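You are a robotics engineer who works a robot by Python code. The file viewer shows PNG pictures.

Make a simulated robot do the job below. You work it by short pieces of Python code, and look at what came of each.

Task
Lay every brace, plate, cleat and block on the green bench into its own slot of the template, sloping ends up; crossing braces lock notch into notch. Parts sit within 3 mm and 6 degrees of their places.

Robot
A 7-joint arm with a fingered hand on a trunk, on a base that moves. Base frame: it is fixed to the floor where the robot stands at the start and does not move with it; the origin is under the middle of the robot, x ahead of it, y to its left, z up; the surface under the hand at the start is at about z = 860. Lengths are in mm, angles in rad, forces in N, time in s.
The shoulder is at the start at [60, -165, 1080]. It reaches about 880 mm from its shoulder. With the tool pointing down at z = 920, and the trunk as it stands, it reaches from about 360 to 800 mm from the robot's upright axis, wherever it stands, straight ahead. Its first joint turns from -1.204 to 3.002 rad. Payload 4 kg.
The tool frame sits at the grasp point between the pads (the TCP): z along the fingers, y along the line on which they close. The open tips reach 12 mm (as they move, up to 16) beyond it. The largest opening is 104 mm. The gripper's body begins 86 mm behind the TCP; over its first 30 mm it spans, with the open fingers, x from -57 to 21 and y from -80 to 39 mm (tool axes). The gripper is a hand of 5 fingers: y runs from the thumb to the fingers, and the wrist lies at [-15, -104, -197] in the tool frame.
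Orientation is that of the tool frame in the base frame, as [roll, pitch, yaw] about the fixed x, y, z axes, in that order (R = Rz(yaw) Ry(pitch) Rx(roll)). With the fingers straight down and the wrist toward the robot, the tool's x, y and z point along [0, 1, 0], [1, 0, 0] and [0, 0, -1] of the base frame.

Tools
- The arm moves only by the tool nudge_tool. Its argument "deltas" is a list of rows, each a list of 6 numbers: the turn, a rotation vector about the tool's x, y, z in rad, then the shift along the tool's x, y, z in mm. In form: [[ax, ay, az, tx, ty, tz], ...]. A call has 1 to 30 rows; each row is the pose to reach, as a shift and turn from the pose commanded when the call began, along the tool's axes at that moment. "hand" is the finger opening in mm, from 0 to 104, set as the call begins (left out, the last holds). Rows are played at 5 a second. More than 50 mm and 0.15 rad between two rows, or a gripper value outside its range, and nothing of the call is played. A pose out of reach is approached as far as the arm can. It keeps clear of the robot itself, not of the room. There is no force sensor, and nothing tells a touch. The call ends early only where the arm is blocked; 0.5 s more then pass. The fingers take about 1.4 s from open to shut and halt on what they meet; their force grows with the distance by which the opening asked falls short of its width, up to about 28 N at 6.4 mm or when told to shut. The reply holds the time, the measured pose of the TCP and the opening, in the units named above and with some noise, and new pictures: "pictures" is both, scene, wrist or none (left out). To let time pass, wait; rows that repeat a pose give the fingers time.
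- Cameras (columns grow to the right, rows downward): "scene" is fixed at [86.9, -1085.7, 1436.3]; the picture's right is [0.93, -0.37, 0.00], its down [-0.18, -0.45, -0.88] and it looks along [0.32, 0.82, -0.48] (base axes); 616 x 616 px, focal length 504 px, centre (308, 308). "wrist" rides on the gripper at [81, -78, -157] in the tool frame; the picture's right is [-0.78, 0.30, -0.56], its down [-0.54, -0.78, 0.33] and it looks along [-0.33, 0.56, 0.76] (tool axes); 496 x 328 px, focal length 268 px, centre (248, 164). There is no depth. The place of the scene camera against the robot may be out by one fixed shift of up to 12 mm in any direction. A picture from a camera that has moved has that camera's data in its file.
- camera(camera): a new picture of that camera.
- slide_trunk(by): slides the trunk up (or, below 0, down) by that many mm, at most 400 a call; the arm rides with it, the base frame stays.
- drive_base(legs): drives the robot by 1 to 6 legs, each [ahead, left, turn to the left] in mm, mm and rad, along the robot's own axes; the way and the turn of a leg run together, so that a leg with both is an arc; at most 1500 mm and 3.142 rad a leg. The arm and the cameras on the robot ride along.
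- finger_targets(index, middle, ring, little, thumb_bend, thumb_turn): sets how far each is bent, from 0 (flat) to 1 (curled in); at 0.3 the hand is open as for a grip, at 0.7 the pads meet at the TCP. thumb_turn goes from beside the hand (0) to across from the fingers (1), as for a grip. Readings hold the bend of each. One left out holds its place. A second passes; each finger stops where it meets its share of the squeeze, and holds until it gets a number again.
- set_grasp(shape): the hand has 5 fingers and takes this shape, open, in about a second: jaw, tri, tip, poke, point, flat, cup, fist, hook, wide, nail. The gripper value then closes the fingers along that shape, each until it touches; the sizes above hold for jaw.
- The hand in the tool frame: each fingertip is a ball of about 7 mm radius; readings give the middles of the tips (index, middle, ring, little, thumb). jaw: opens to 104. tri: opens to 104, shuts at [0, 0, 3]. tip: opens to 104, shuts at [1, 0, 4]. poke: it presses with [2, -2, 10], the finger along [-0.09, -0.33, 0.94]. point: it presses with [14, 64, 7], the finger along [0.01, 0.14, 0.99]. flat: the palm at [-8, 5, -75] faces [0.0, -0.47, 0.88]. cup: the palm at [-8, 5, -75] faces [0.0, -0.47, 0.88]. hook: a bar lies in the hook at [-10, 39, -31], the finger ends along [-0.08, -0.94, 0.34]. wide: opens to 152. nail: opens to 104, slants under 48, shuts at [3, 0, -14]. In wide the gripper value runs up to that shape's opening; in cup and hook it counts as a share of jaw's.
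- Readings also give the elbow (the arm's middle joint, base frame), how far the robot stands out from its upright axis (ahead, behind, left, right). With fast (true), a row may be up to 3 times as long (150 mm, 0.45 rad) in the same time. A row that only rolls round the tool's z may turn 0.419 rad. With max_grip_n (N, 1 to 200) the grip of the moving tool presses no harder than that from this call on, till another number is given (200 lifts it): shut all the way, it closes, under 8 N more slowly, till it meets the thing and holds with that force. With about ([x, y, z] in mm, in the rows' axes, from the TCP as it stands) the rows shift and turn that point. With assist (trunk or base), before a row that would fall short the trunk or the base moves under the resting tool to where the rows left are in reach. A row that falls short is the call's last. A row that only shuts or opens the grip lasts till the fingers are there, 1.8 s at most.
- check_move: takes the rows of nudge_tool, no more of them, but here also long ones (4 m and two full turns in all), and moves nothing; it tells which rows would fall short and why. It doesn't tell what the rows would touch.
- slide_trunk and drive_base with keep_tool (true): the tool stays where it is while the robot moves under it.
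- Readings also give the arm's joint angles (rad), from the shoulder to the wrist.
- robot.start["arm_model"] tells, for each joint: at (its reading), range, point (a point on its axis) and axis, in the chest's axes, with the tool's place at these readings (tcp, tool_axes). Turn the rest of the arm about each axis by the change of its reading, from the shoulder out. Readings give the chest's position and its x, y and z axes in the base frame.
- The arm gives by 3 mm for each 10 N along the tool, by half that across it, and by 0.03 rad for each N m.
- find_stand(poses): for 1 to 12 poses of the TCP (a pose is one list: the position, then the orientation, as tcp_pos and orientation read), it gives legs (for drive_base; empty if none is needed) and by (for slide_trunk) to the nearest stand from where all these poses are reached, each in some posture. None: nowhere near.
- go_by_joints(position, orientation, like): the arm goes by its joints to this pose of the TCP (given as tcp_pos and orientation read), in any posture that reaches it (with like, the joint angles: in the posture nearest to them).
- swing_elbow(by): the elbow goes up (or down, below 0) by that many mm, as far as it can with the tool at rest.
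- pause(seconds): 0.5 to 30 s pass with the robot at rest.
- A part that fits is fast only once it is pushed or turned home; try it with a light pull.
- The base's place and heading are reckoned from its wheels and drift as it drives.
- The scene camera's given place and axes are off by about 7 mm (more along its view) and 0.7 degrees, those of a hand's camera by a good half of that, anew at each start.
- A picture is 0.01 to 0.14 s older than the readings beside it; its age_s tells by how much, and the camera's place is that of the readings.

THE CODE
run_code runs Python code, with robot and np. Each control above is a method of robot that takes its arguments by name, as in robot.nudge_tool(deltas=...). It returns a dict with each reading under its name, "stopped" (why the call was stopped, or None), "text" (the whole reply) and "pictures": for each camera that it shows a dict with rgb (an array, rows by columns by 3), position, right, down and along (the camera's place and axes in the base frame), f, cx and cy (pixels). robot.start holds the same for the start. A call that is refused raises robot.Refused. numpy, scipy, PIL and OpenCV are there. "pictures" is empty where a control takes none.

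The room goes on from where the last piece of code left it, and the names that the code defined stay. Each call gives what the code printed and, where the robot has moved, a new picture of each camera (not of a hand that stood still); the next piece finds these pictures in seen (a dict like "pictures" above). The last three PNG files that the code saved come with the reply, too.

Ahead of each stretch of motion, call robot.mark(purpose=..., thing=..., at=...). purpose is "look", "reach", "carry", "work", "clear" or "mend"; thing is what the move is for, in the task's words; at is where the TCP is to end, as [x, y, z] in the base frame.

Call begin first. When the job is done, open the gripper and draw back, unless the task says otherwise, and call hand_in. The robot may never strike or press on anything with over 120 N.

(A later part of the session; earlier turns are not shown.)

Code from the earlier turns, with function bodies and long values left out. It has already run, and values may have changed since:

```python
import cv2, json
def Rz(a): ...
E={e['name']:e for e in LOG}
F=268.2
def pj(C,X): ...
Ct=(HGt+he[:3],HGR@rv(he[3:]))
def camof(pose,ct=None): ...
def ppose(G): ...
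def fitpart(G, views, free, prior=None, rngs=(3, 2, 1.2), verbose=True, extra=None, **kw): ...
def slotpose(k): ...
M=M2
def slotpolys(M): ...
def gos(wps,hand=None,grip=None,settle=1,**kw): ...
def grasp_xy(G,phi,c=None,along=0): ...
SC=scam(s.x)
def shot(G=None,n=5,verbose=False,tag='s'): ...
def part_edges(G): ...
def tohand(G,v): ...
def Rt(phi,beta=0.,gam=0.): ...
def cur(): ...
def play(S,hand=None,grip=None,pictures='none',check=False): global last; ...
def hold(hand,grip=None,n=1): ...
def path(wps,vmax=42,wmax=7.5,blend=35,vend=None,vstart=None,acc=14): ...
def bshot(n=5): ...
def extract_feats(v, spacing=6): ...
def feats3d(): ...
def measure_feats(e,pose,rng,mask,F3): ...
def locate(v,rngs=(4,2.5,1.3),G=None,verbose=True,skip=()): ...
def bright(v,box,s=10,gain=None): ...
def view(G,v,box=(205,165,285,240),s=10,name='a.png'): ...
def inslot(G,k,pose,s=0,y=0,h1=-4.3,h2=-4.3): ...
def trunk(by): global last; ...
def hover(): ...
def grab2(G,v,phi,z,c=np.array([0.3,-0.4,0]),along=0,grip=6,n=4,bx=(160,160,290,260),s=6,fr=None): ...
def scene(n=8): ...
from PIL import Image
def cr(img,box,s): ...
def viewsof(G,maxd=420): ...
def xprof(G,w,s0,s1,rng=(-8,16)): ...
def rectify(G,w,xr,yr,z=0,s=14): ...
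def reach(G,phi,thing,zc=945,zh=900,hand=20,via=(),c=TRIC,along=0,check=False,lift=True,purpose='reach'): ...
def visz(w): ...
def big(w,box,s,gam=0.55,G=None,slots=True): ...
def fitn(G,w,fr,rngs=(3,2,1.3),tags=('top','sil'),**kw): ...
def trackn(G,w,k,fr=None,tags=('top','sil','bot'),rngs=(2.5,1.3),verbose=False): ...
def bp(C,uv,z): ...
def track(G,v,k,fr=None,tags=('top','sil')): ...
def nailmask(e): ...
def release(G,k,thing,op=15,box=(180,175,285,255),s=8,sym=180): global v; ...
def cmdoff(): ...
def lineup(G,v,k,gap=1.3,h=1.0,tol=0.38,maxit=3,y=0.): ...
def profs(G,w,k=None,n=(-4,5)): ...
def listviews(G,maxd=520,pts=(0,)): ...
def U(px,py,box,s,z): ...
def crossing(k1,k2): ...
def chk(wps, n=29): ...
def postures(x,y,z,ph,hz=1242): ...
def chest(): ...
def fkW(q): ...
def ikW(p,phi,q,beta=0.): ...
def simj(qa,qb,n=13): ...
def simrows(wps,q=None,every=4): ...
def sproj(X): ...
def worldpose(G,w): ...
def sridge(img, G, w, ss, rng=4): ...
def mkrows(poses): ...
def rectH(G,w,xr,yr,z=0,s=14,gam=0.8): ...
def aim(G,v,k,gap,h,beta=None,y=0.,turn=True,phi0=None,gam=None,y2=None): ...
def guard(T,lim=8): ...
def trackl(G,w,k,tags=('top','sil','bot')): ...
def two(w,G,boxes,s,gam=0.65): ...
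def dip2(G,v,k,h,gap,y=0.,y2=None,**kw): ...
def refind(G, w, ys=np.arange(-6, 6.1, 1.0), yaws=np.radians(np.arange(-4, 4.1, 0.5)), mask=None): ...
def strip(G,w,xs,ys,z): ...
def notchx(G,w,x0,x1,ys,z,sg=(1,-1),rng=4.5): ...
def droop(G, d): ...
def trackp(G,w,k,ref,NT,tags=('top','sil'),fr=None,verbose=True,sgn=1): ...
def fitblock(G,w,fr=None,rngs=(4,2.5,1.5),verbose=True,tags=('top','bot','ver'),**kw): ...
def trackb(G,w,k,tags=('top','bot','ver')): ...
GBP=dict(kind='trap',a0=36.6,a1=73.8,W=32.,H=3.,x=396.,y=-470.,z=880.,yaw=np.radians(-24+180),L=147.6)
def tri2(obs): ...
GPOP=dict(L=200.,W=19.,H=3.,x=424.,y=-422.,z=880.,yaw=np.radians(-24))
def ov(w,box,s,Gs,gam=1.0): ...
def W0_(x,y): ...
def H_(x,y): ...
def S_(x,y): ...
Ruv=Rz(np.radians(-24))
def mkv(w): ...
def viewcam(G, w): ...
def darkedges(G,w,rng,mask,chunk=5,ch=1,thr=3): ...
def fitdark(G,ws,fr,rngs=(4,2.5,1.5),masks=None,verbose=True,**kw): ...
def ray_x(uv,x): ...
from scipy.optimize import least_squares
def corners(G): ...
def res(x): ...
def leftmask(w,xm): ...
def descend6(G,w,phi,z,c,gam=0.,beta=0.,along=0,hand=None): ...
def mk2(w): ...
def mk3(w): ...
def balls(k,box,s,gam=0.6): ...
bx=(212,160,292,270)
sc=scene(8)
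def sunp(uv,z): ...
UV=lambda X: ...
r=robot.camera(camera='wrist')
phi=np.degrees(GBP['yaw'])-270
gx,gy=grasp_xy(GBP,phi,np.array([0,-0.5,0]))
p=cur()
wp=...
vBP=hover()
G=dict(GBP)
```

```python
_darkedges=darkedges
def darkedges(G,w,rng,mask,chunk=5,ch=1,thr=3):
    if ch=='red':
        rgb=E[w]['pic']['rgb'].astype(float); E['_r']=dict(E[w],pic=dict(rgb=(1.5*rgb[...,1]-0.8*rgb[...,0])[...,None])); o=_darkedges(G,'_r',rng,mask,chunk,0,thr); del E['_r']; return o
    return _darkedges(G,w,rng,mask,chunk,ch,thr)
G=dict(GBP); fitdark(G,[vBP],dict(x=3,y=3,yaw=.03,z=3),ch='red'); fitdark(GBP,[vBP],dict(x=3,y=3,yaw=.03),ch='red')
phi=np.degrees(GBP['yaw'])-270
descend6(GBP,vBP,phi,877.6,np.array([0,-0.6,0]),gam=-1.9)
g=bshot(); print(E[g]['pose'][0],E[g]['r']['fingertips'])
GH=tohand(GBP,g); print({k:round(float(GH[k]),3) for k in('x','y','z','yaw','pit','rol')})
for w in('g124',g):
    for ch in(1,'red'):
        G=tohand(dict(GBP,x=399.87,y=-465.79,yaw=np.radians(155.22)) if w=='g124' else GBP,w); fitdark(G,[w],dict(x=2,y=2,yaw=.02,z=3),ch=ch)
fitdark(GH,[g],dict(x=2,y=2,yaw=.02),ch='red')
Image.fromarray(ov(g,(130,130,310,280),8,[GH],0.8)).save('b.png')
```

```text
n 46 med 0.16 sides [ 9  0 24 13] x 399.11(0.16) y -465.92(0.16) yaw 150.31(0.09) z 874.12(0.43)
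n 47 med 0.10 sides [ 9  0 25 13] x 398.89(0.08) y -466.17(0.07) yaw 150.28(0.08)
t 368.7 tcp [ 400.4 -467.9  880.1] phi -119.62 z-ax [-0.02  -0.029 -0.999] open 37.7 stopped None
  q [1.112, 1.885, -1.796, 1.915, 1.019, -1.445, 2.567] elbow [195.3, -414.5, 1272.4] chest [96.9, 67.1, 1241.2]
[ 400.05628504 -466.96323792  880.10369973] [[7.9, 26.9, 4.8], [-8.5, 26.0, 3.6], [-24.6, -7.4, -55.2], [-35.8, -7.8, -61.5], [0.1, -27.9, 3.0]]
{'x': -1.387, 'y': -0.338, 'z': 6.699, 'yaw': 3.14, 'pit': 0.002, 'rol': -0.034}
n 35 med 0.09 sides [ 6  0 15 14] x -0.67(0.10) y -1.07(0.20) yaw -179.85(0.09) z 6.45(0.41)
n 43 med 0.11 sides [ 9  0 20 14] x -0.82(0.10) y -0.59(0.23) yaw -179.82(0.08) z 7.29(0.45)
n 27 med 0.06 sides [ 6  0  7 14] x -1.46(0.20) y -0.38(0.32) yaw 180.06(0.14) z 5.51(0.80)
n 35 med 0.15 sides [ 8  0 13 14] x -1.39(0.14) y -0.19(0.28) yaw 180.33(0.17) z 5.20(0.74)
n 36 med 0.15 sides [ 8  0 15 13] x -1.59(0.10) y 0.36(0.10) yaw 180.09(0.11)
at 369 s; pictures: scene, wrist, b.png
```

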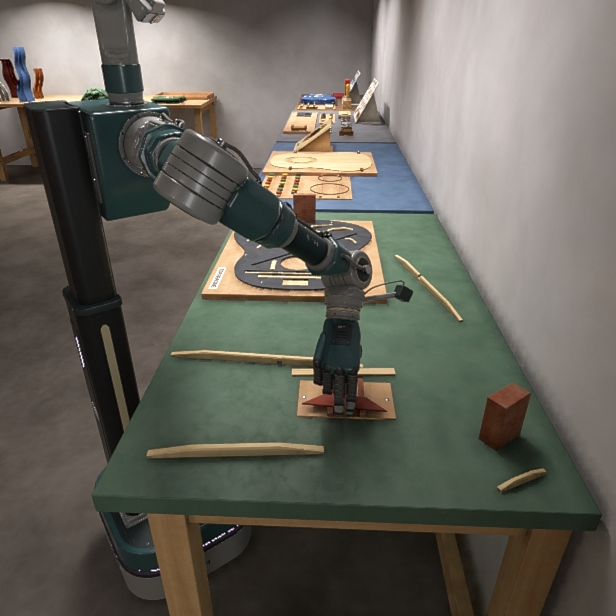

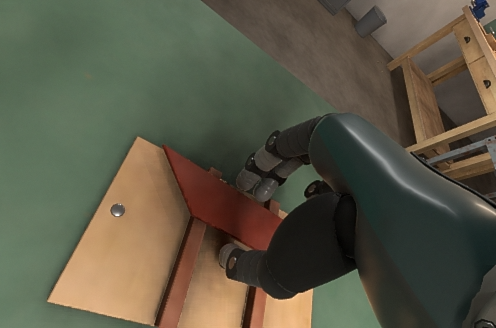

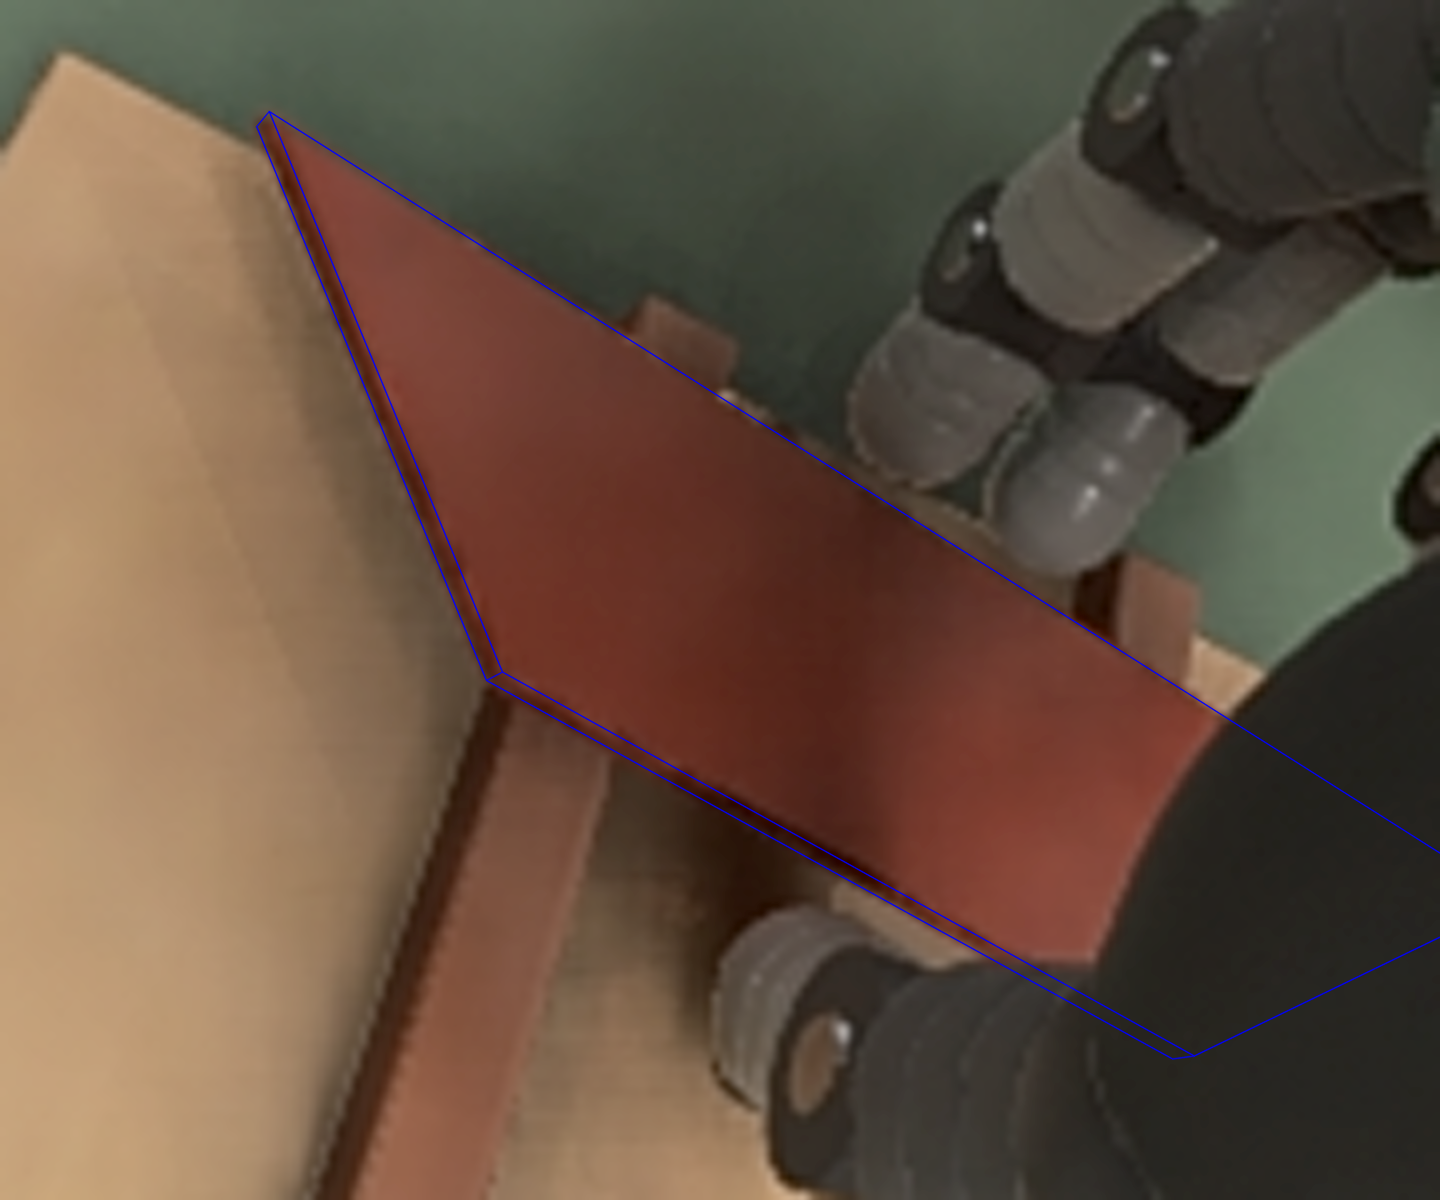

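```python
c=Ruv@np.array([-0.8,3.2,0])+[410,-450,0]; GRK=dict(L=170.,W=99.6,H=3.,x=c[0],y=c[1],z=860.4,yaw=np.radians(-24))
def rackmask(w,Gs):
    m=mkv(w); C=camof(E[w]['pose'])
    for G in Gs:
        p,R=ppose(G); pts=np.array([p+R@e[0] for e in part_edges(G)]+[p+R@e[1] for e in part_edges(G)]); uv=pj(C,pts)
        hull=cv2.convexHull(np.round(uv).astype(np.int32)); cv2.fillConvexPoly(m,hull,0); cv2.polylines(m,[hull],True,0,5)
    return m
rails=[dict(L=9.,W=100.,H=10.,x=(Ruv@[u,3.2,0])[0]+410,y=(Ruv@[u,3.2,0])[1]-450,z=863.4,yaw=np.radians(-24)) for u in(-28.8,27.4)]
BP0=dict(GBP,x=399.87,y=-465.79,yaw=np.radians(155.22)); POP0=dict(GPOP,x=421.6,y=-421.8,yaw=np.radians(-24)); POP1=dict(GPOP,x=420.5,y=-421.5,yaw=np.radians(-21))
RK={}
for w,Gs in (('h123',[BP0,POP0]),('g124',[BP0,POP0]),('g125',[BP0,POP0]),('g134',[GBP,POP1]),('g135',[GBP,POP1]),(vBP,[GBP]),(g,[GBP])):
    G=dict(GRK); print(w,np.round(E[w]['pose'][0][2],2),end=' '); fitpart(G,[w],dict(x=4,y=4,z=4,yaw=.02),rngs=(4,2,1.3),chunk=5,thr=5,mask=rackmask(w,Gs+rails),tags=('top',)); RK[w]=G
    print('    TCP over the rack base',np.round(E[w]['pose'][0][2]-G['z']+860.4,2))
Image.fromarray(np.vstack([ov(w,(30,110,330,328),4,[RK[w]],0.9) for w in('g124',g)])).save('b.png')
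```

```text
h123 895.32 n 57 med 0.06 out 0 | x 410.32(0.03) y -445.67(0.04) z 861.69(0.14) yaw -23.93(0.04)deg
    TCP over the rack base 894.03
g124 880.25 n 43 med 0.05 out 0 | x 409.69(0.03) y -445.23(0.04) z 860.94(0.20) yaw -23.98(0.04)deg
    TCP over the rack base 879.7
g125 880.62 n 45 med 0.05 out 0 | x 410.07(0.03) y -445.38(0.04) z 860.50(0.16) yaw -23.95(0.04)deg
    TCP over the rack base 880.52
g134 878.68 n 41 med 0.07 out 6 | x 411.23(0.05) y -444.93(0.12) z 861.46(0.23) yaw -24.00(0.06)deg
    TCP over the rack base 877.63
g135 878.65 n 47 med 0.11 out 9 | x 411.33(0.05) y -444.91(0.11) z 861.34(0.23) yaw -24.09(0.06)deg
    TCP over the rack base 877.71
h138 893.34 n 51 med 0.04 out 0 | x 410.36(0.02) y -445.57(0.04) z 861.30(0.17) yaw -24.01(0.04)deg
    TCP over the rack base 892.44
g139 880.1 n 54 med 0.04 out 0 | x 410.53(0.02) y -445.73(0.04) z 862.34(0.15) yaw -24.03(0.03)deg
    TCP over the rack base 878.16
at 369 s; pictures: b.png
```

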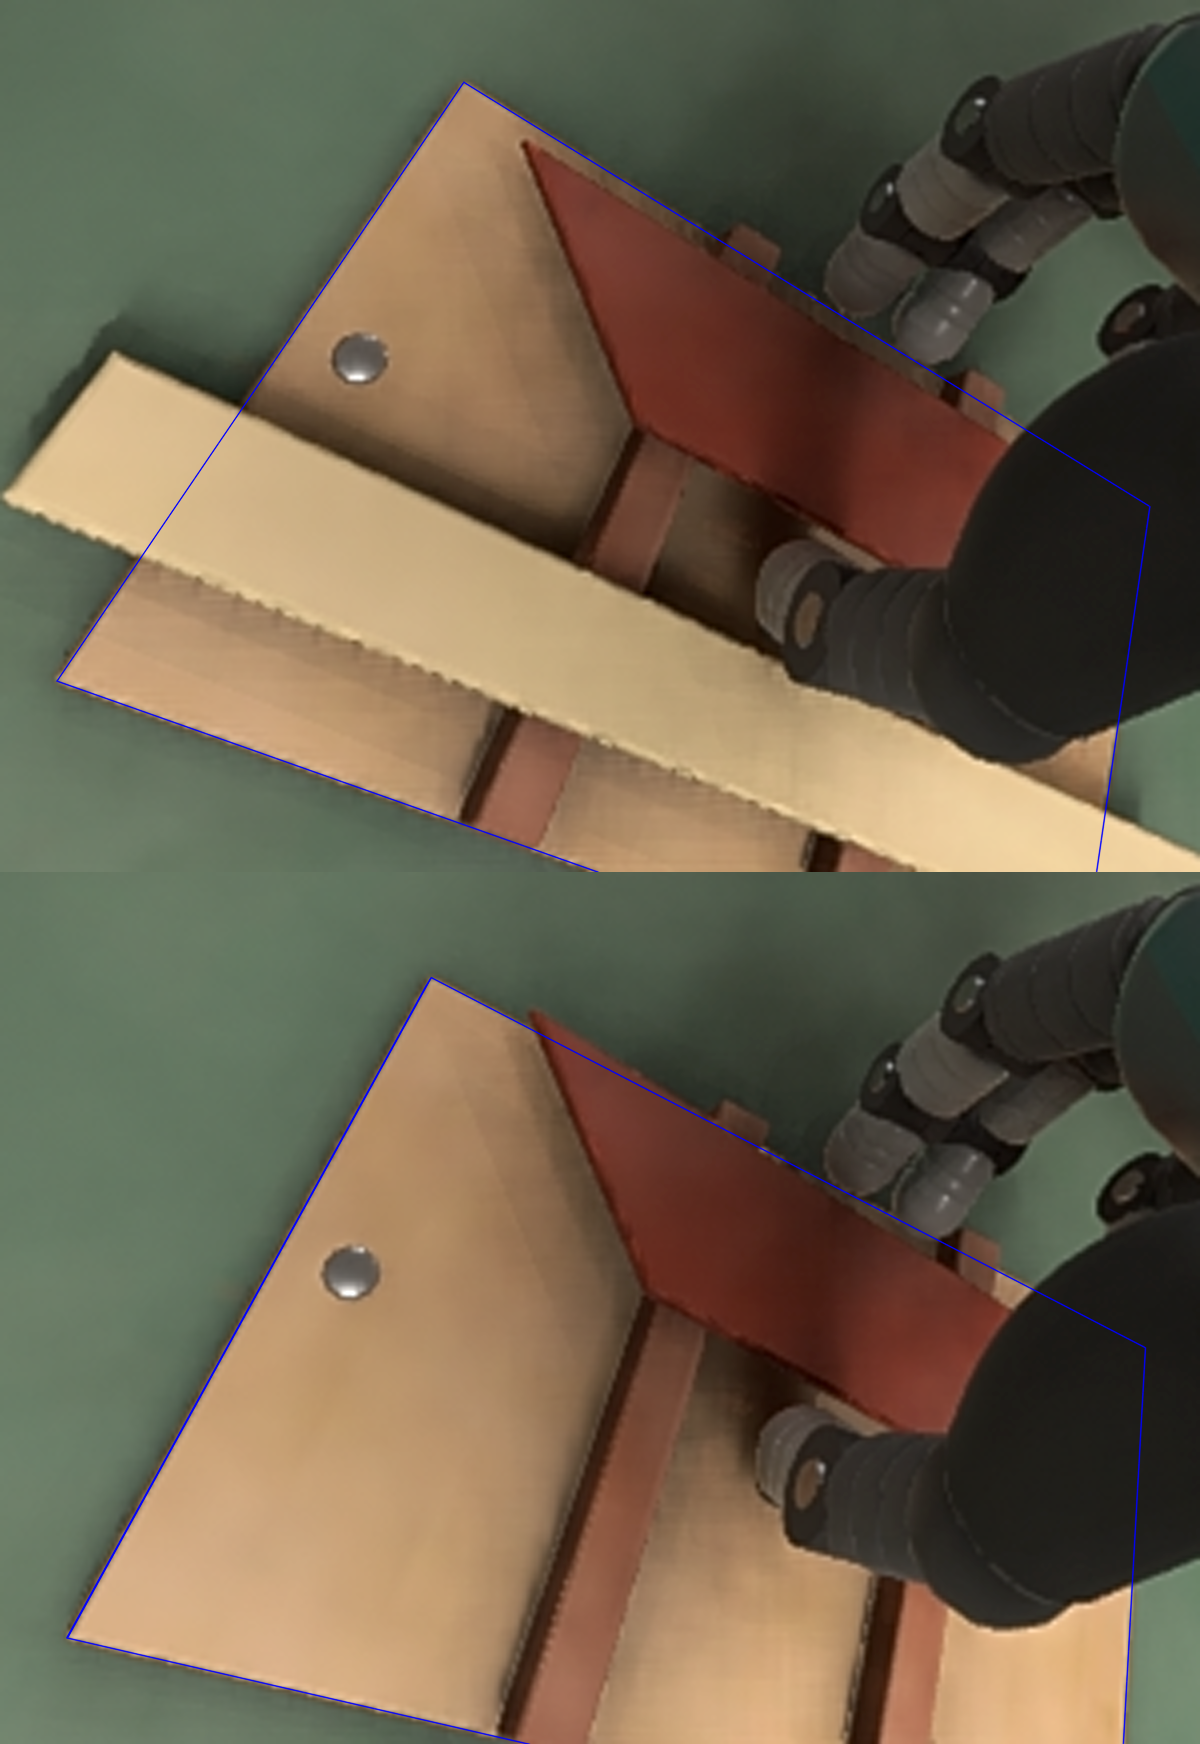

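```python
GH['z']=5.3; fitdark(GH,[g],dict(x=2,y=2,yaw=.02),ch='red')
r=hold(0,grip=6,n=5)
g2=bshot(); G=dict(GH); fitdark(G,[g2],dict(x=2,y=2,yaw=.03),ch='red')
G1=dict(GRK); fitpart(G1,[g2],dict(x=4,y=4,z=4,yaw=.02),rngs=(4,2,1.3),chunk=5,thr=5,mask=rackmask(g2,[GBP]+rails),tags=('top',)); print('TCP over the rack base',np.round(E[g2]['pose'][0][2]-G1['z']+860.4,2))
bx=(212,160,292,270)
Image.fromarray(np.hstack([balls(k,bx,11) for k in(g,g2)])).save('a.png')
```

```text
n 35 med 0.14 sides [ 8  0 13 14] x -1.41(0.10) y -0.15(0.11) yaw 180.32(0.13)
t 370.6 open 29.3 tips [[7.8, 20.9, 3.6], [-9.1, 21.2, 4.0], [0.4, -22.3, 3.4]]
n 33 med 0.05 sides [ 6  0 13 14] x -1.33(0.09) y 0.35(0.09) yaw 179.15(0.11)
n 54 med 0.05 out 0 | x 410.56(0.02) y -445.81(0.04) z 862.37(0.15) yaw -24.01(0.03)deg
TCP over the rack base 878.33
at 371 s; pictures: scene, wrist, a.png
```

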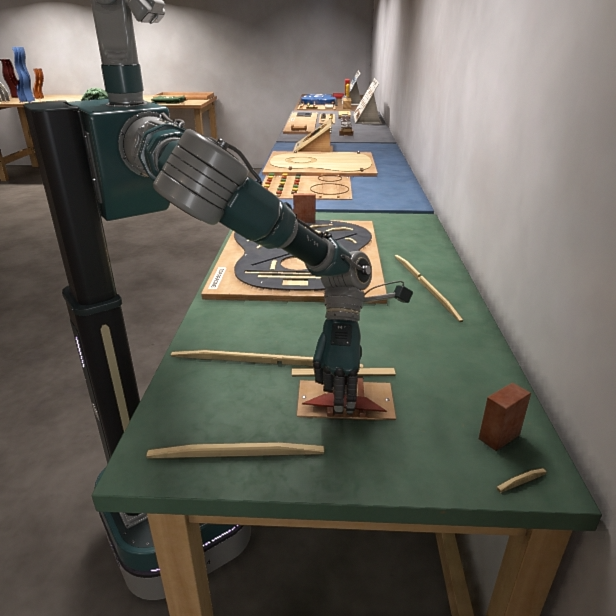

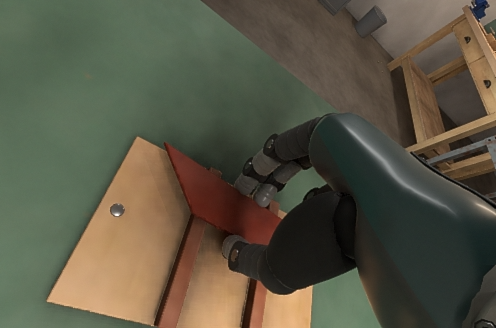

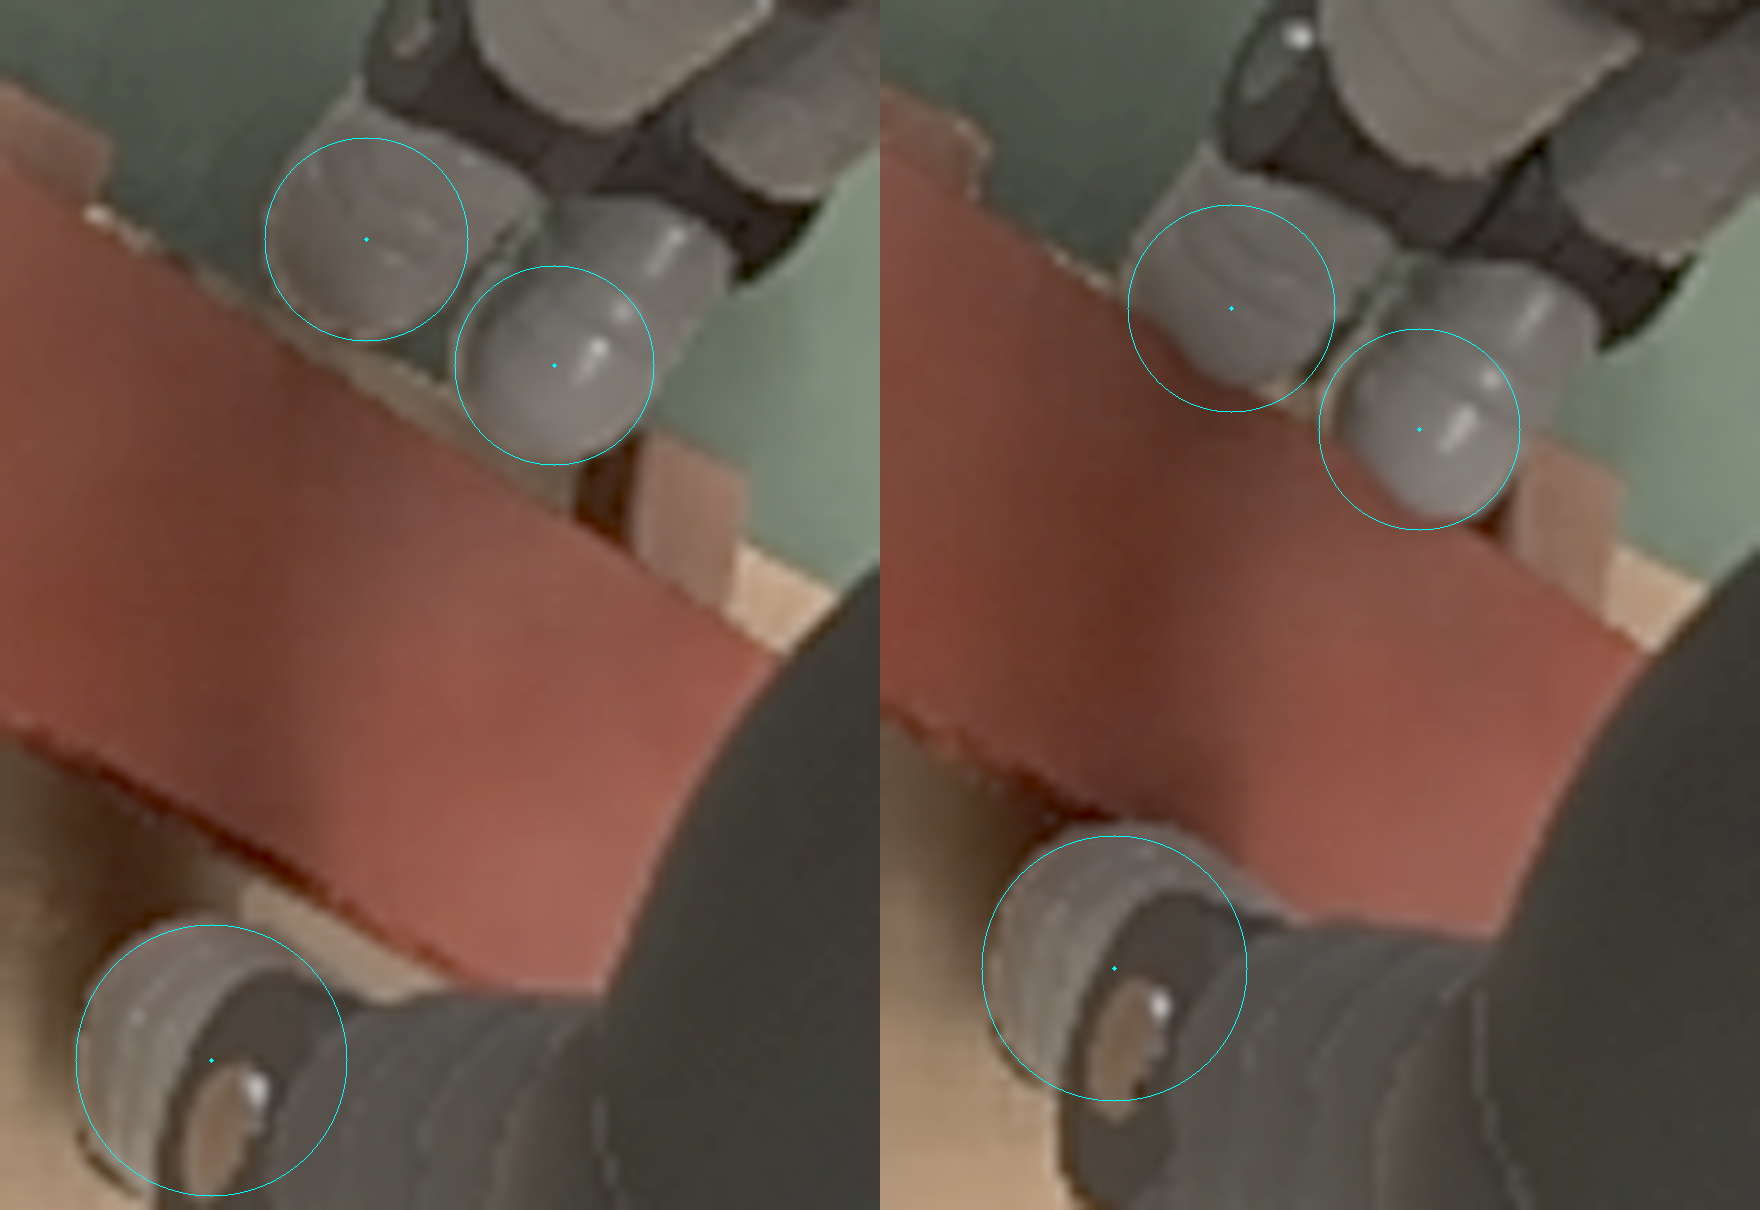

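```python
cS,aS=slotpose('BP'); GH=G
robot.mark(purpose='carry',thing='bridge plate',at=[float(cS[0]),float(cS[1]),898.])
T0=cur(); play([T0+[0,0,d,0,0,0] for d in (1.5,4,7,10,13,16)])
g3=bshot(); print(E[g3]['r']['opening'],E[g3]['r']['fingertips'],E[g3]['pose'][0])
G=dict(GH); fitdark(G,[g3],dict(x=2,y=2,yaw=.03,pit=.02,rol=.03,z=.5),ch='red')
Image.fromarray(np.hstack([balls(k,bx,11) for k in(g2,g3)])).save('a.png')
Image.fromarray(ov(g3,(130,130,310,280),8,[GH],0.8)).save('b.png')
sc=scene(8); Image.fromarray(cr(sc['rgb'],(280,355,415,425),12)).save('c.png')
```

```text
29.3 [[7.8, 20.9, 3.6], [-9.1, 21.2, 4.0], [-24.3, -4.4, -66.2], [-36.8, -6.6, -70.9], [0.4, -22.3, 3.4]] [ 399.66178633 -466.6475143   894.34612389]
n 33 med 0.06 sides [ 6  0 13 14] x -1.20(0.16) y 0.16(0.27) yaw 179.10(0.38) pit 0.72(0.69) rol -2.57(0.58) z 5.25(0.47)
at 372 s; pictures: scene, wrist, a.png, b.png, c.png
```

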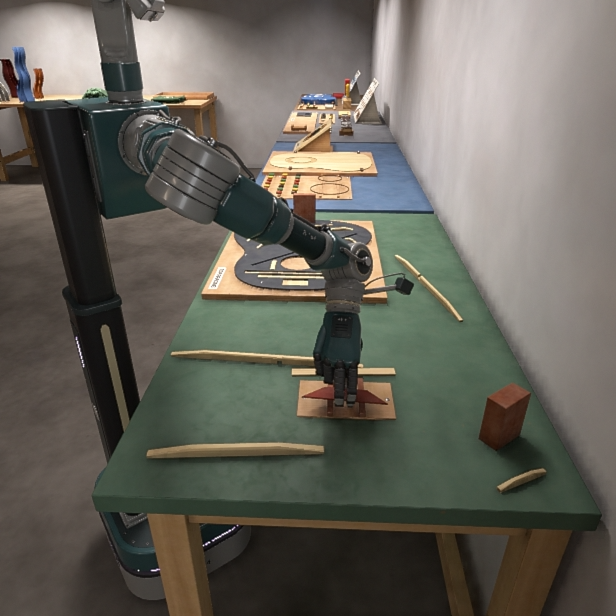

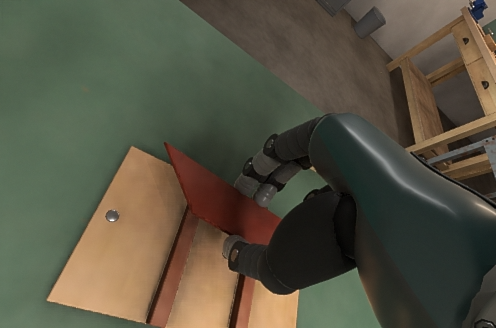

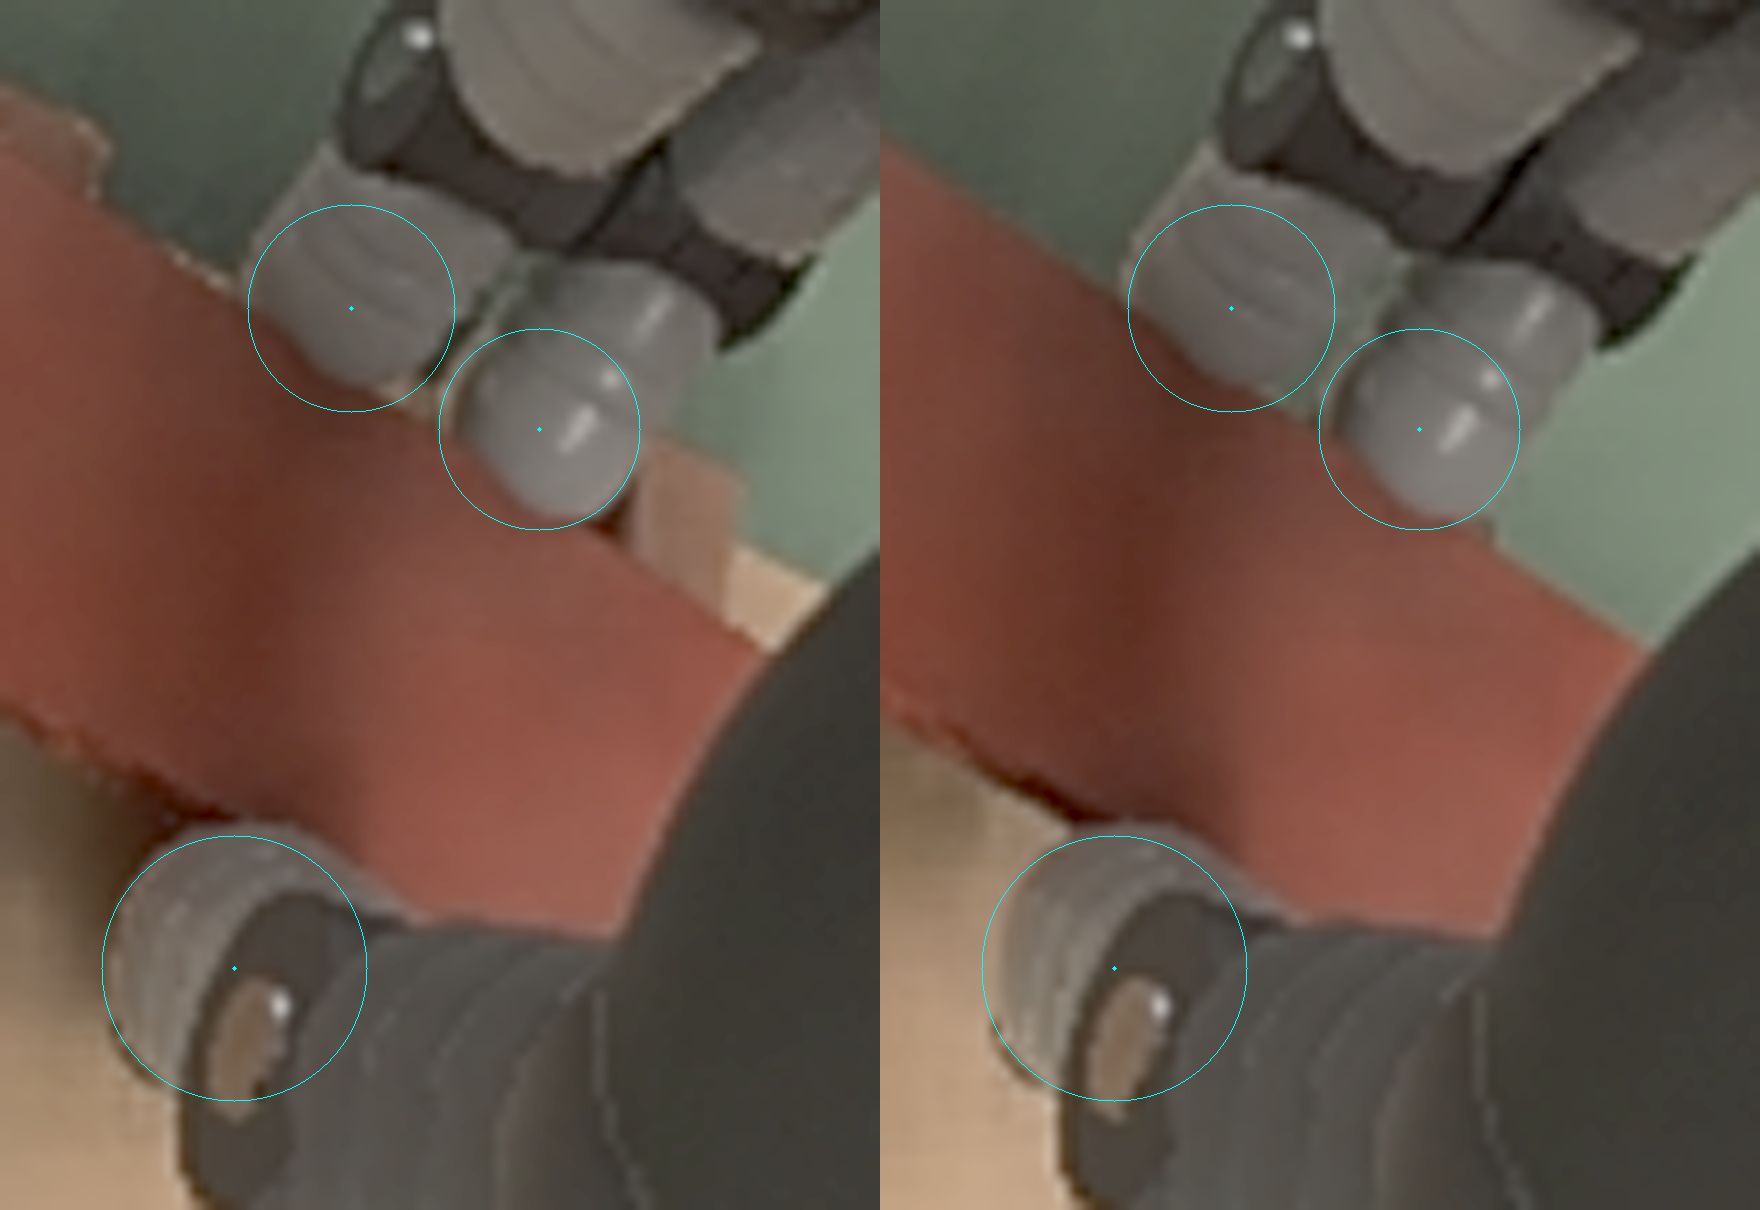

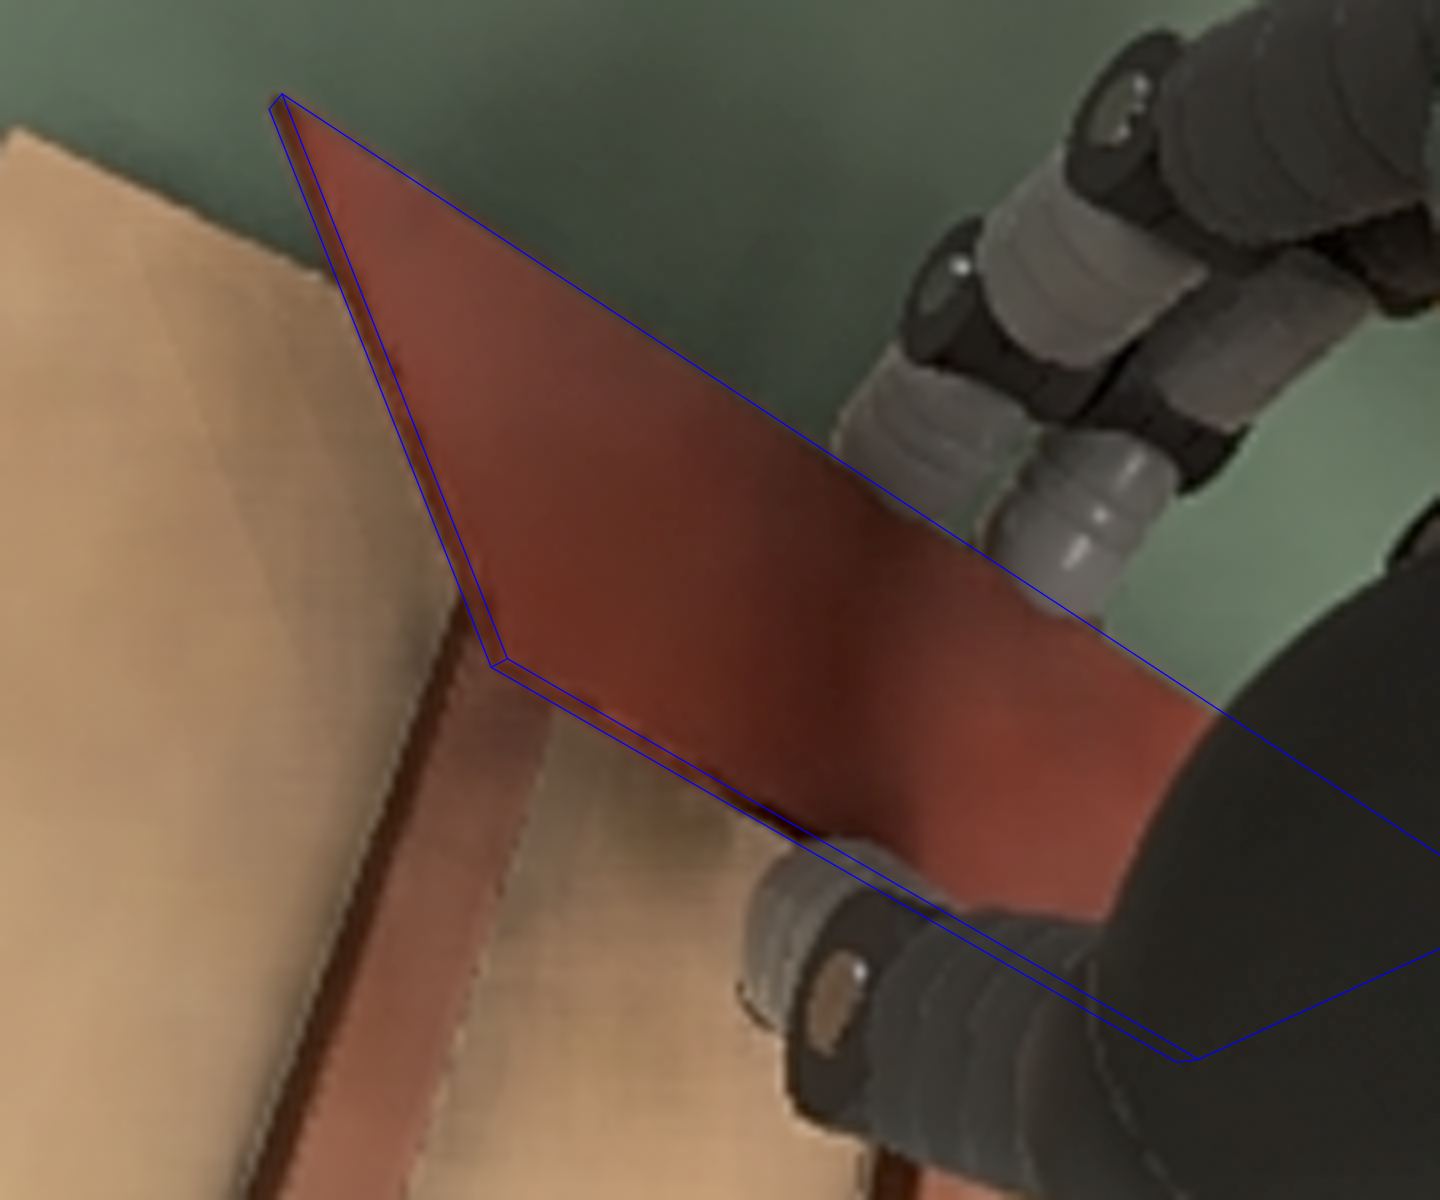

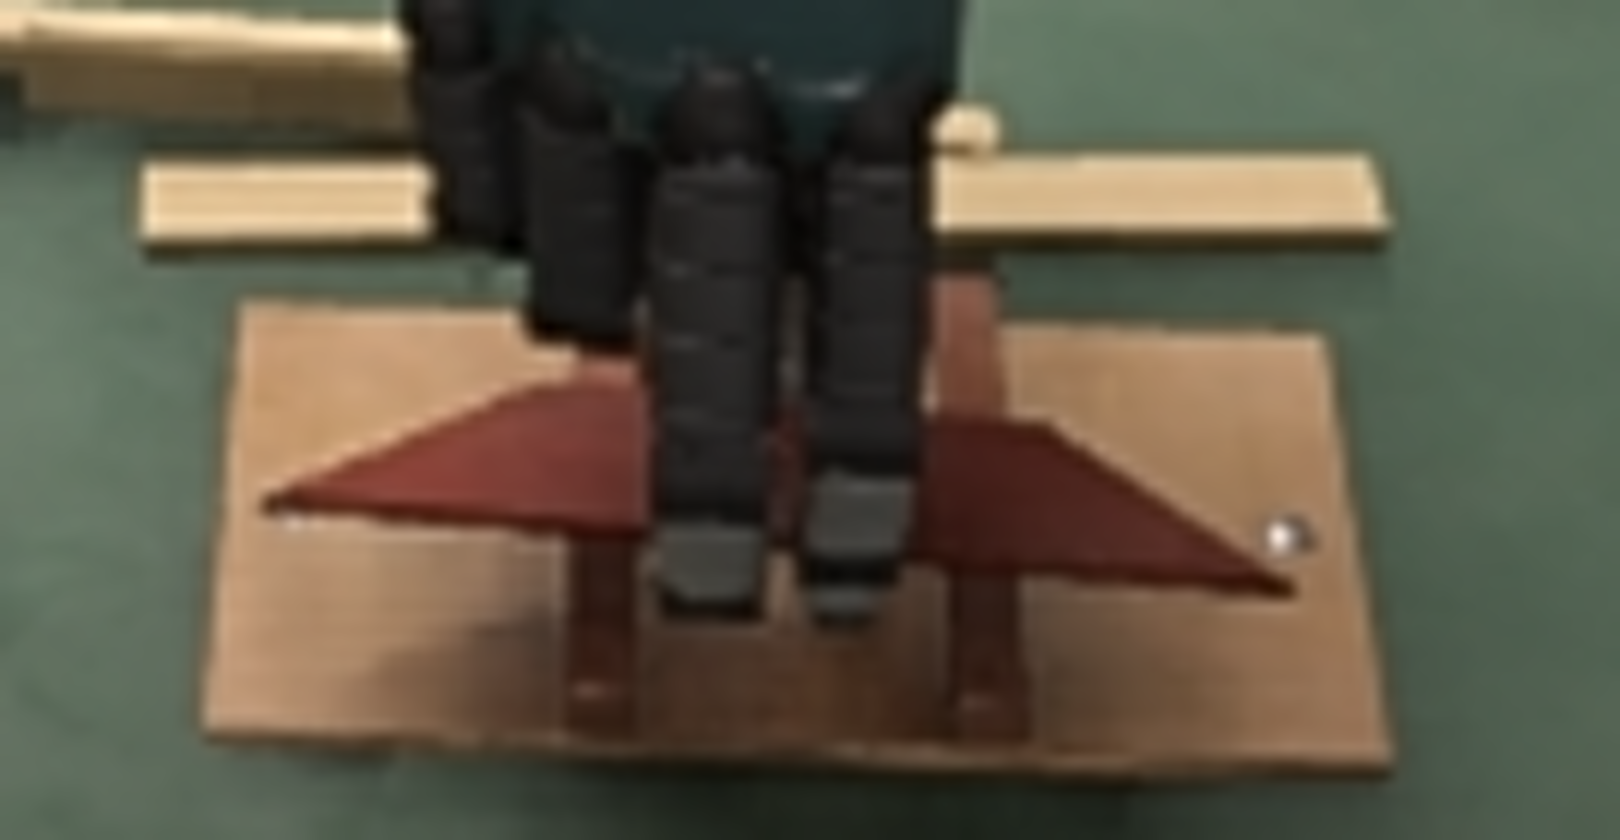

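```python
GH.update(pit=np.radians(0.1))
def bpends(G,pose,verbose=True):
    # corners of the underside in the slot's frame (u along the template, v toward the tail) against the slot's edges
    p,R=ppose(G)
    if G.get('hand'): p=pose[0]+pose[1]@p; R=pose[1]@R
    c,ang=slotpose('BP'); Rs=Rz(np.radians(ang)); S=slotpolys(M)['BP']; S=S-S.mean(0)
    Pl=np.array([[-G['a0'],-G['W']/2,0],[G['a0'],-G['W']/2,0],[G['a1'],G['W']/2,0],[-G['a1'],G['W']/2,0]]); Q=(p+Pl@R.T-c)@Rs
    def gapto(q,i):
        a,b=S[i],S[(i+1)%4]; d=(b-a)/np.linalg.norm(b-a); return d[0]*(q[1]-a[1])-d[1]*(q[0]-a[0])
    o=dict(Q=Q,long_l=gapto(Q[3],2),slant_l=gapto(Q[3],3),long_t=gapto(Q[2],2),slant_t=gapto(Q[2],1),short_l=gapto(Q[0],0),short_t=gapto(Q[1],0),h=Q[3,2],yaw=np.degrees(np.arctan2(*(Q[2]-Q[3])[1::-1])),Rs=Rs,S=S)
    if verbose: print('lead tip: long %.2f slant %.2f h %.2f | tail tip: long %.2f slant %.2f h %.2f | short %.2f %.2f (h %.1f %.1f) | yaw %.2f'%(o['long_l'],o['slant_l'],o['h'],o['long_t'],o['slant_t'],Q[2,2],o['short_l'],o['short_t'],Q[0,2],Q[1,2],o['yaw']))
    return o
def bpaim(G,w,long_l,slant_l,long_t,h,beta=None,phi0=None,turn=True):
    if w is not None: pose=E[w]['pose']; cp,cR=E[w]['cmd']; dp=pose[0]-cp; dR=pose[1]@cR.T
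    else: dp=np.zeros(3); dR=np.eye(3)
    T=cur()
    if beta is not None: T[4]=beta
    if phi0 is not None: T[3]=phi0; T[:2]=slotpose('BP')[0][:2]
    def res(x):
        o=bpends(G,(x[:3]+dp,dR@Rt(x[3],*T[4:])),False); return [o['long_l']-long_l,o['slant_l']-slant_l,o['h']-h,(o['long_t']-long_t) if turn else (x[3]-T[3])*10]
    T[:4]=least_squares(res,T[:4]).x; return T
TB_=bpaim(GH,None,1.0,1.0,1.0,5.,beta=7,phi0=66); print(TB_); bpends(GH,(TB_[:3],Rt(*TB_[3:])))
p=cur(); mid=(590,-130,914,-25,2,-1.9)
wp=[(p[0]+3,p[1]+5,912,p[3],0,-1.9),(520,-300,914,-72,1,-1.9),mid]
print(len(path(wp,blend=60,vstart=3,acc=2.5,vmax=24,wmax=5,vend=5))); chk(wp+[(620,50,914,30,4,-1.9),(TB_[0],TB_[1],914,TB_[3],7,-1.9),TB_])
```

```text
[586.05375594 242.378361   904.86480322  66.81988027   7.          -1.9       ]
lead tip: long 1.00 slant 1.00 h 5.00 | tail tip: long 1.00 slant -0.56 h 22.71 | short -0.30 -0.30 (h 9.4 18.2) | yaw -0.00
27
every row is in reach
at 372 s; pictures: scene, wrist
```

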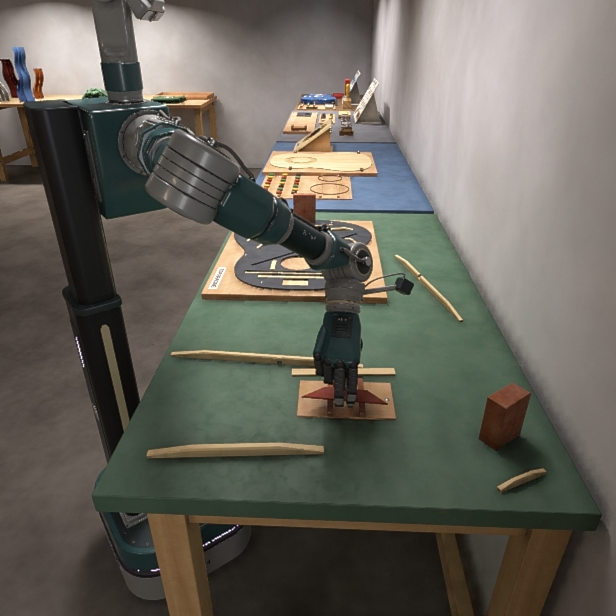

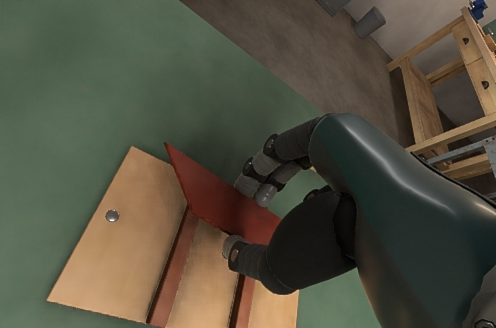

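```python
r=gos(wp,settle=0,blend=60,vstart=3,acc=2.5,vmax=24,wmax=5,vend=8)
if r['opening']>28:
    r=gos([(620,50,914,30,4,-1.9),(TB_[0],TB_[1]-4,914,TB_[3],7,-1.9),TB_],settle=1,blend=50,vstart=4,acc=2.8,vmax=25,wmax=5,vend=4)
    v=shot(GH,verbose=True); print(E[v]['r']['opening'],E[v]['r']['fingertips'])
    G=dict(GH); fitdark(G,[v],dict(x=2,y=2,yaw=.03),ch='red'); fitdark(G,[v],dict(x=2,y=2,yaw=.03)); bpends(G,E[v]['pose'])
    a,b=big(v,(130,120,330,290),8,G=G,gam=0.8); Image.fromarray(b).save('b.png')
```

```text
t 378.7 tcp [ 589.7 -127.6  913.2] phi -24.96 z-ax [ 0.02  -0.046 -0.999] open 29.6 stopped None
  q [1.243, 1.335, -1.698, 2.258, 0.531, -1.431, 1.803] elbow [361.7, -362.4, 1208.1] chest [97.1, 68.6, 1241.1]
t 384.2 tcp [584.3 240.8 904.6] phi 67.10 z-ax [ 0.125 -0.018 -0.992] open 29.6 stopped None
  q [1.389, 0.574, -1.785, 1.869, 0.815, -0.785, 0.644] elbow [516.6, -165.2, 1181.6] chest [98.6, 71.2, 1241.6]
s142 n 110 17 med 0.04 out 0 vs readings [-0.5  0.5 -0.1] [-0.1  0.2 -0.2] sd [0.1  0.43 0.31] | vs cmd [-1.22 -0.75 -0.66]
29.6 [[7.8, 20.9, 3.6], [-9.1, 21.2, 4.0], [-24.3, -4.4, -66.2], [-36.8, -6.6, -70.9], [0.3, -21.6, 1.7]]
n 33 med 0.19 sides [ 6  0 13 14] x -1.44(0.10) y 0.47(0.17) yaw 179.56(0.17)
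n 24 med 0.18 sides [ 3  0 12  9] x -0.30(0.13) y 0.89(0.28) yaw 179.28(0.28)
lead tip: long 1.87 slant -0.89 h 4.19 | tail tip: long 1.44 slant 0.35 h 21.96 | short -1.07 -0.85 (h 8.6 17.5) | yaw 0.17
at 384 s; pictures: scene, wrist, b.png
```

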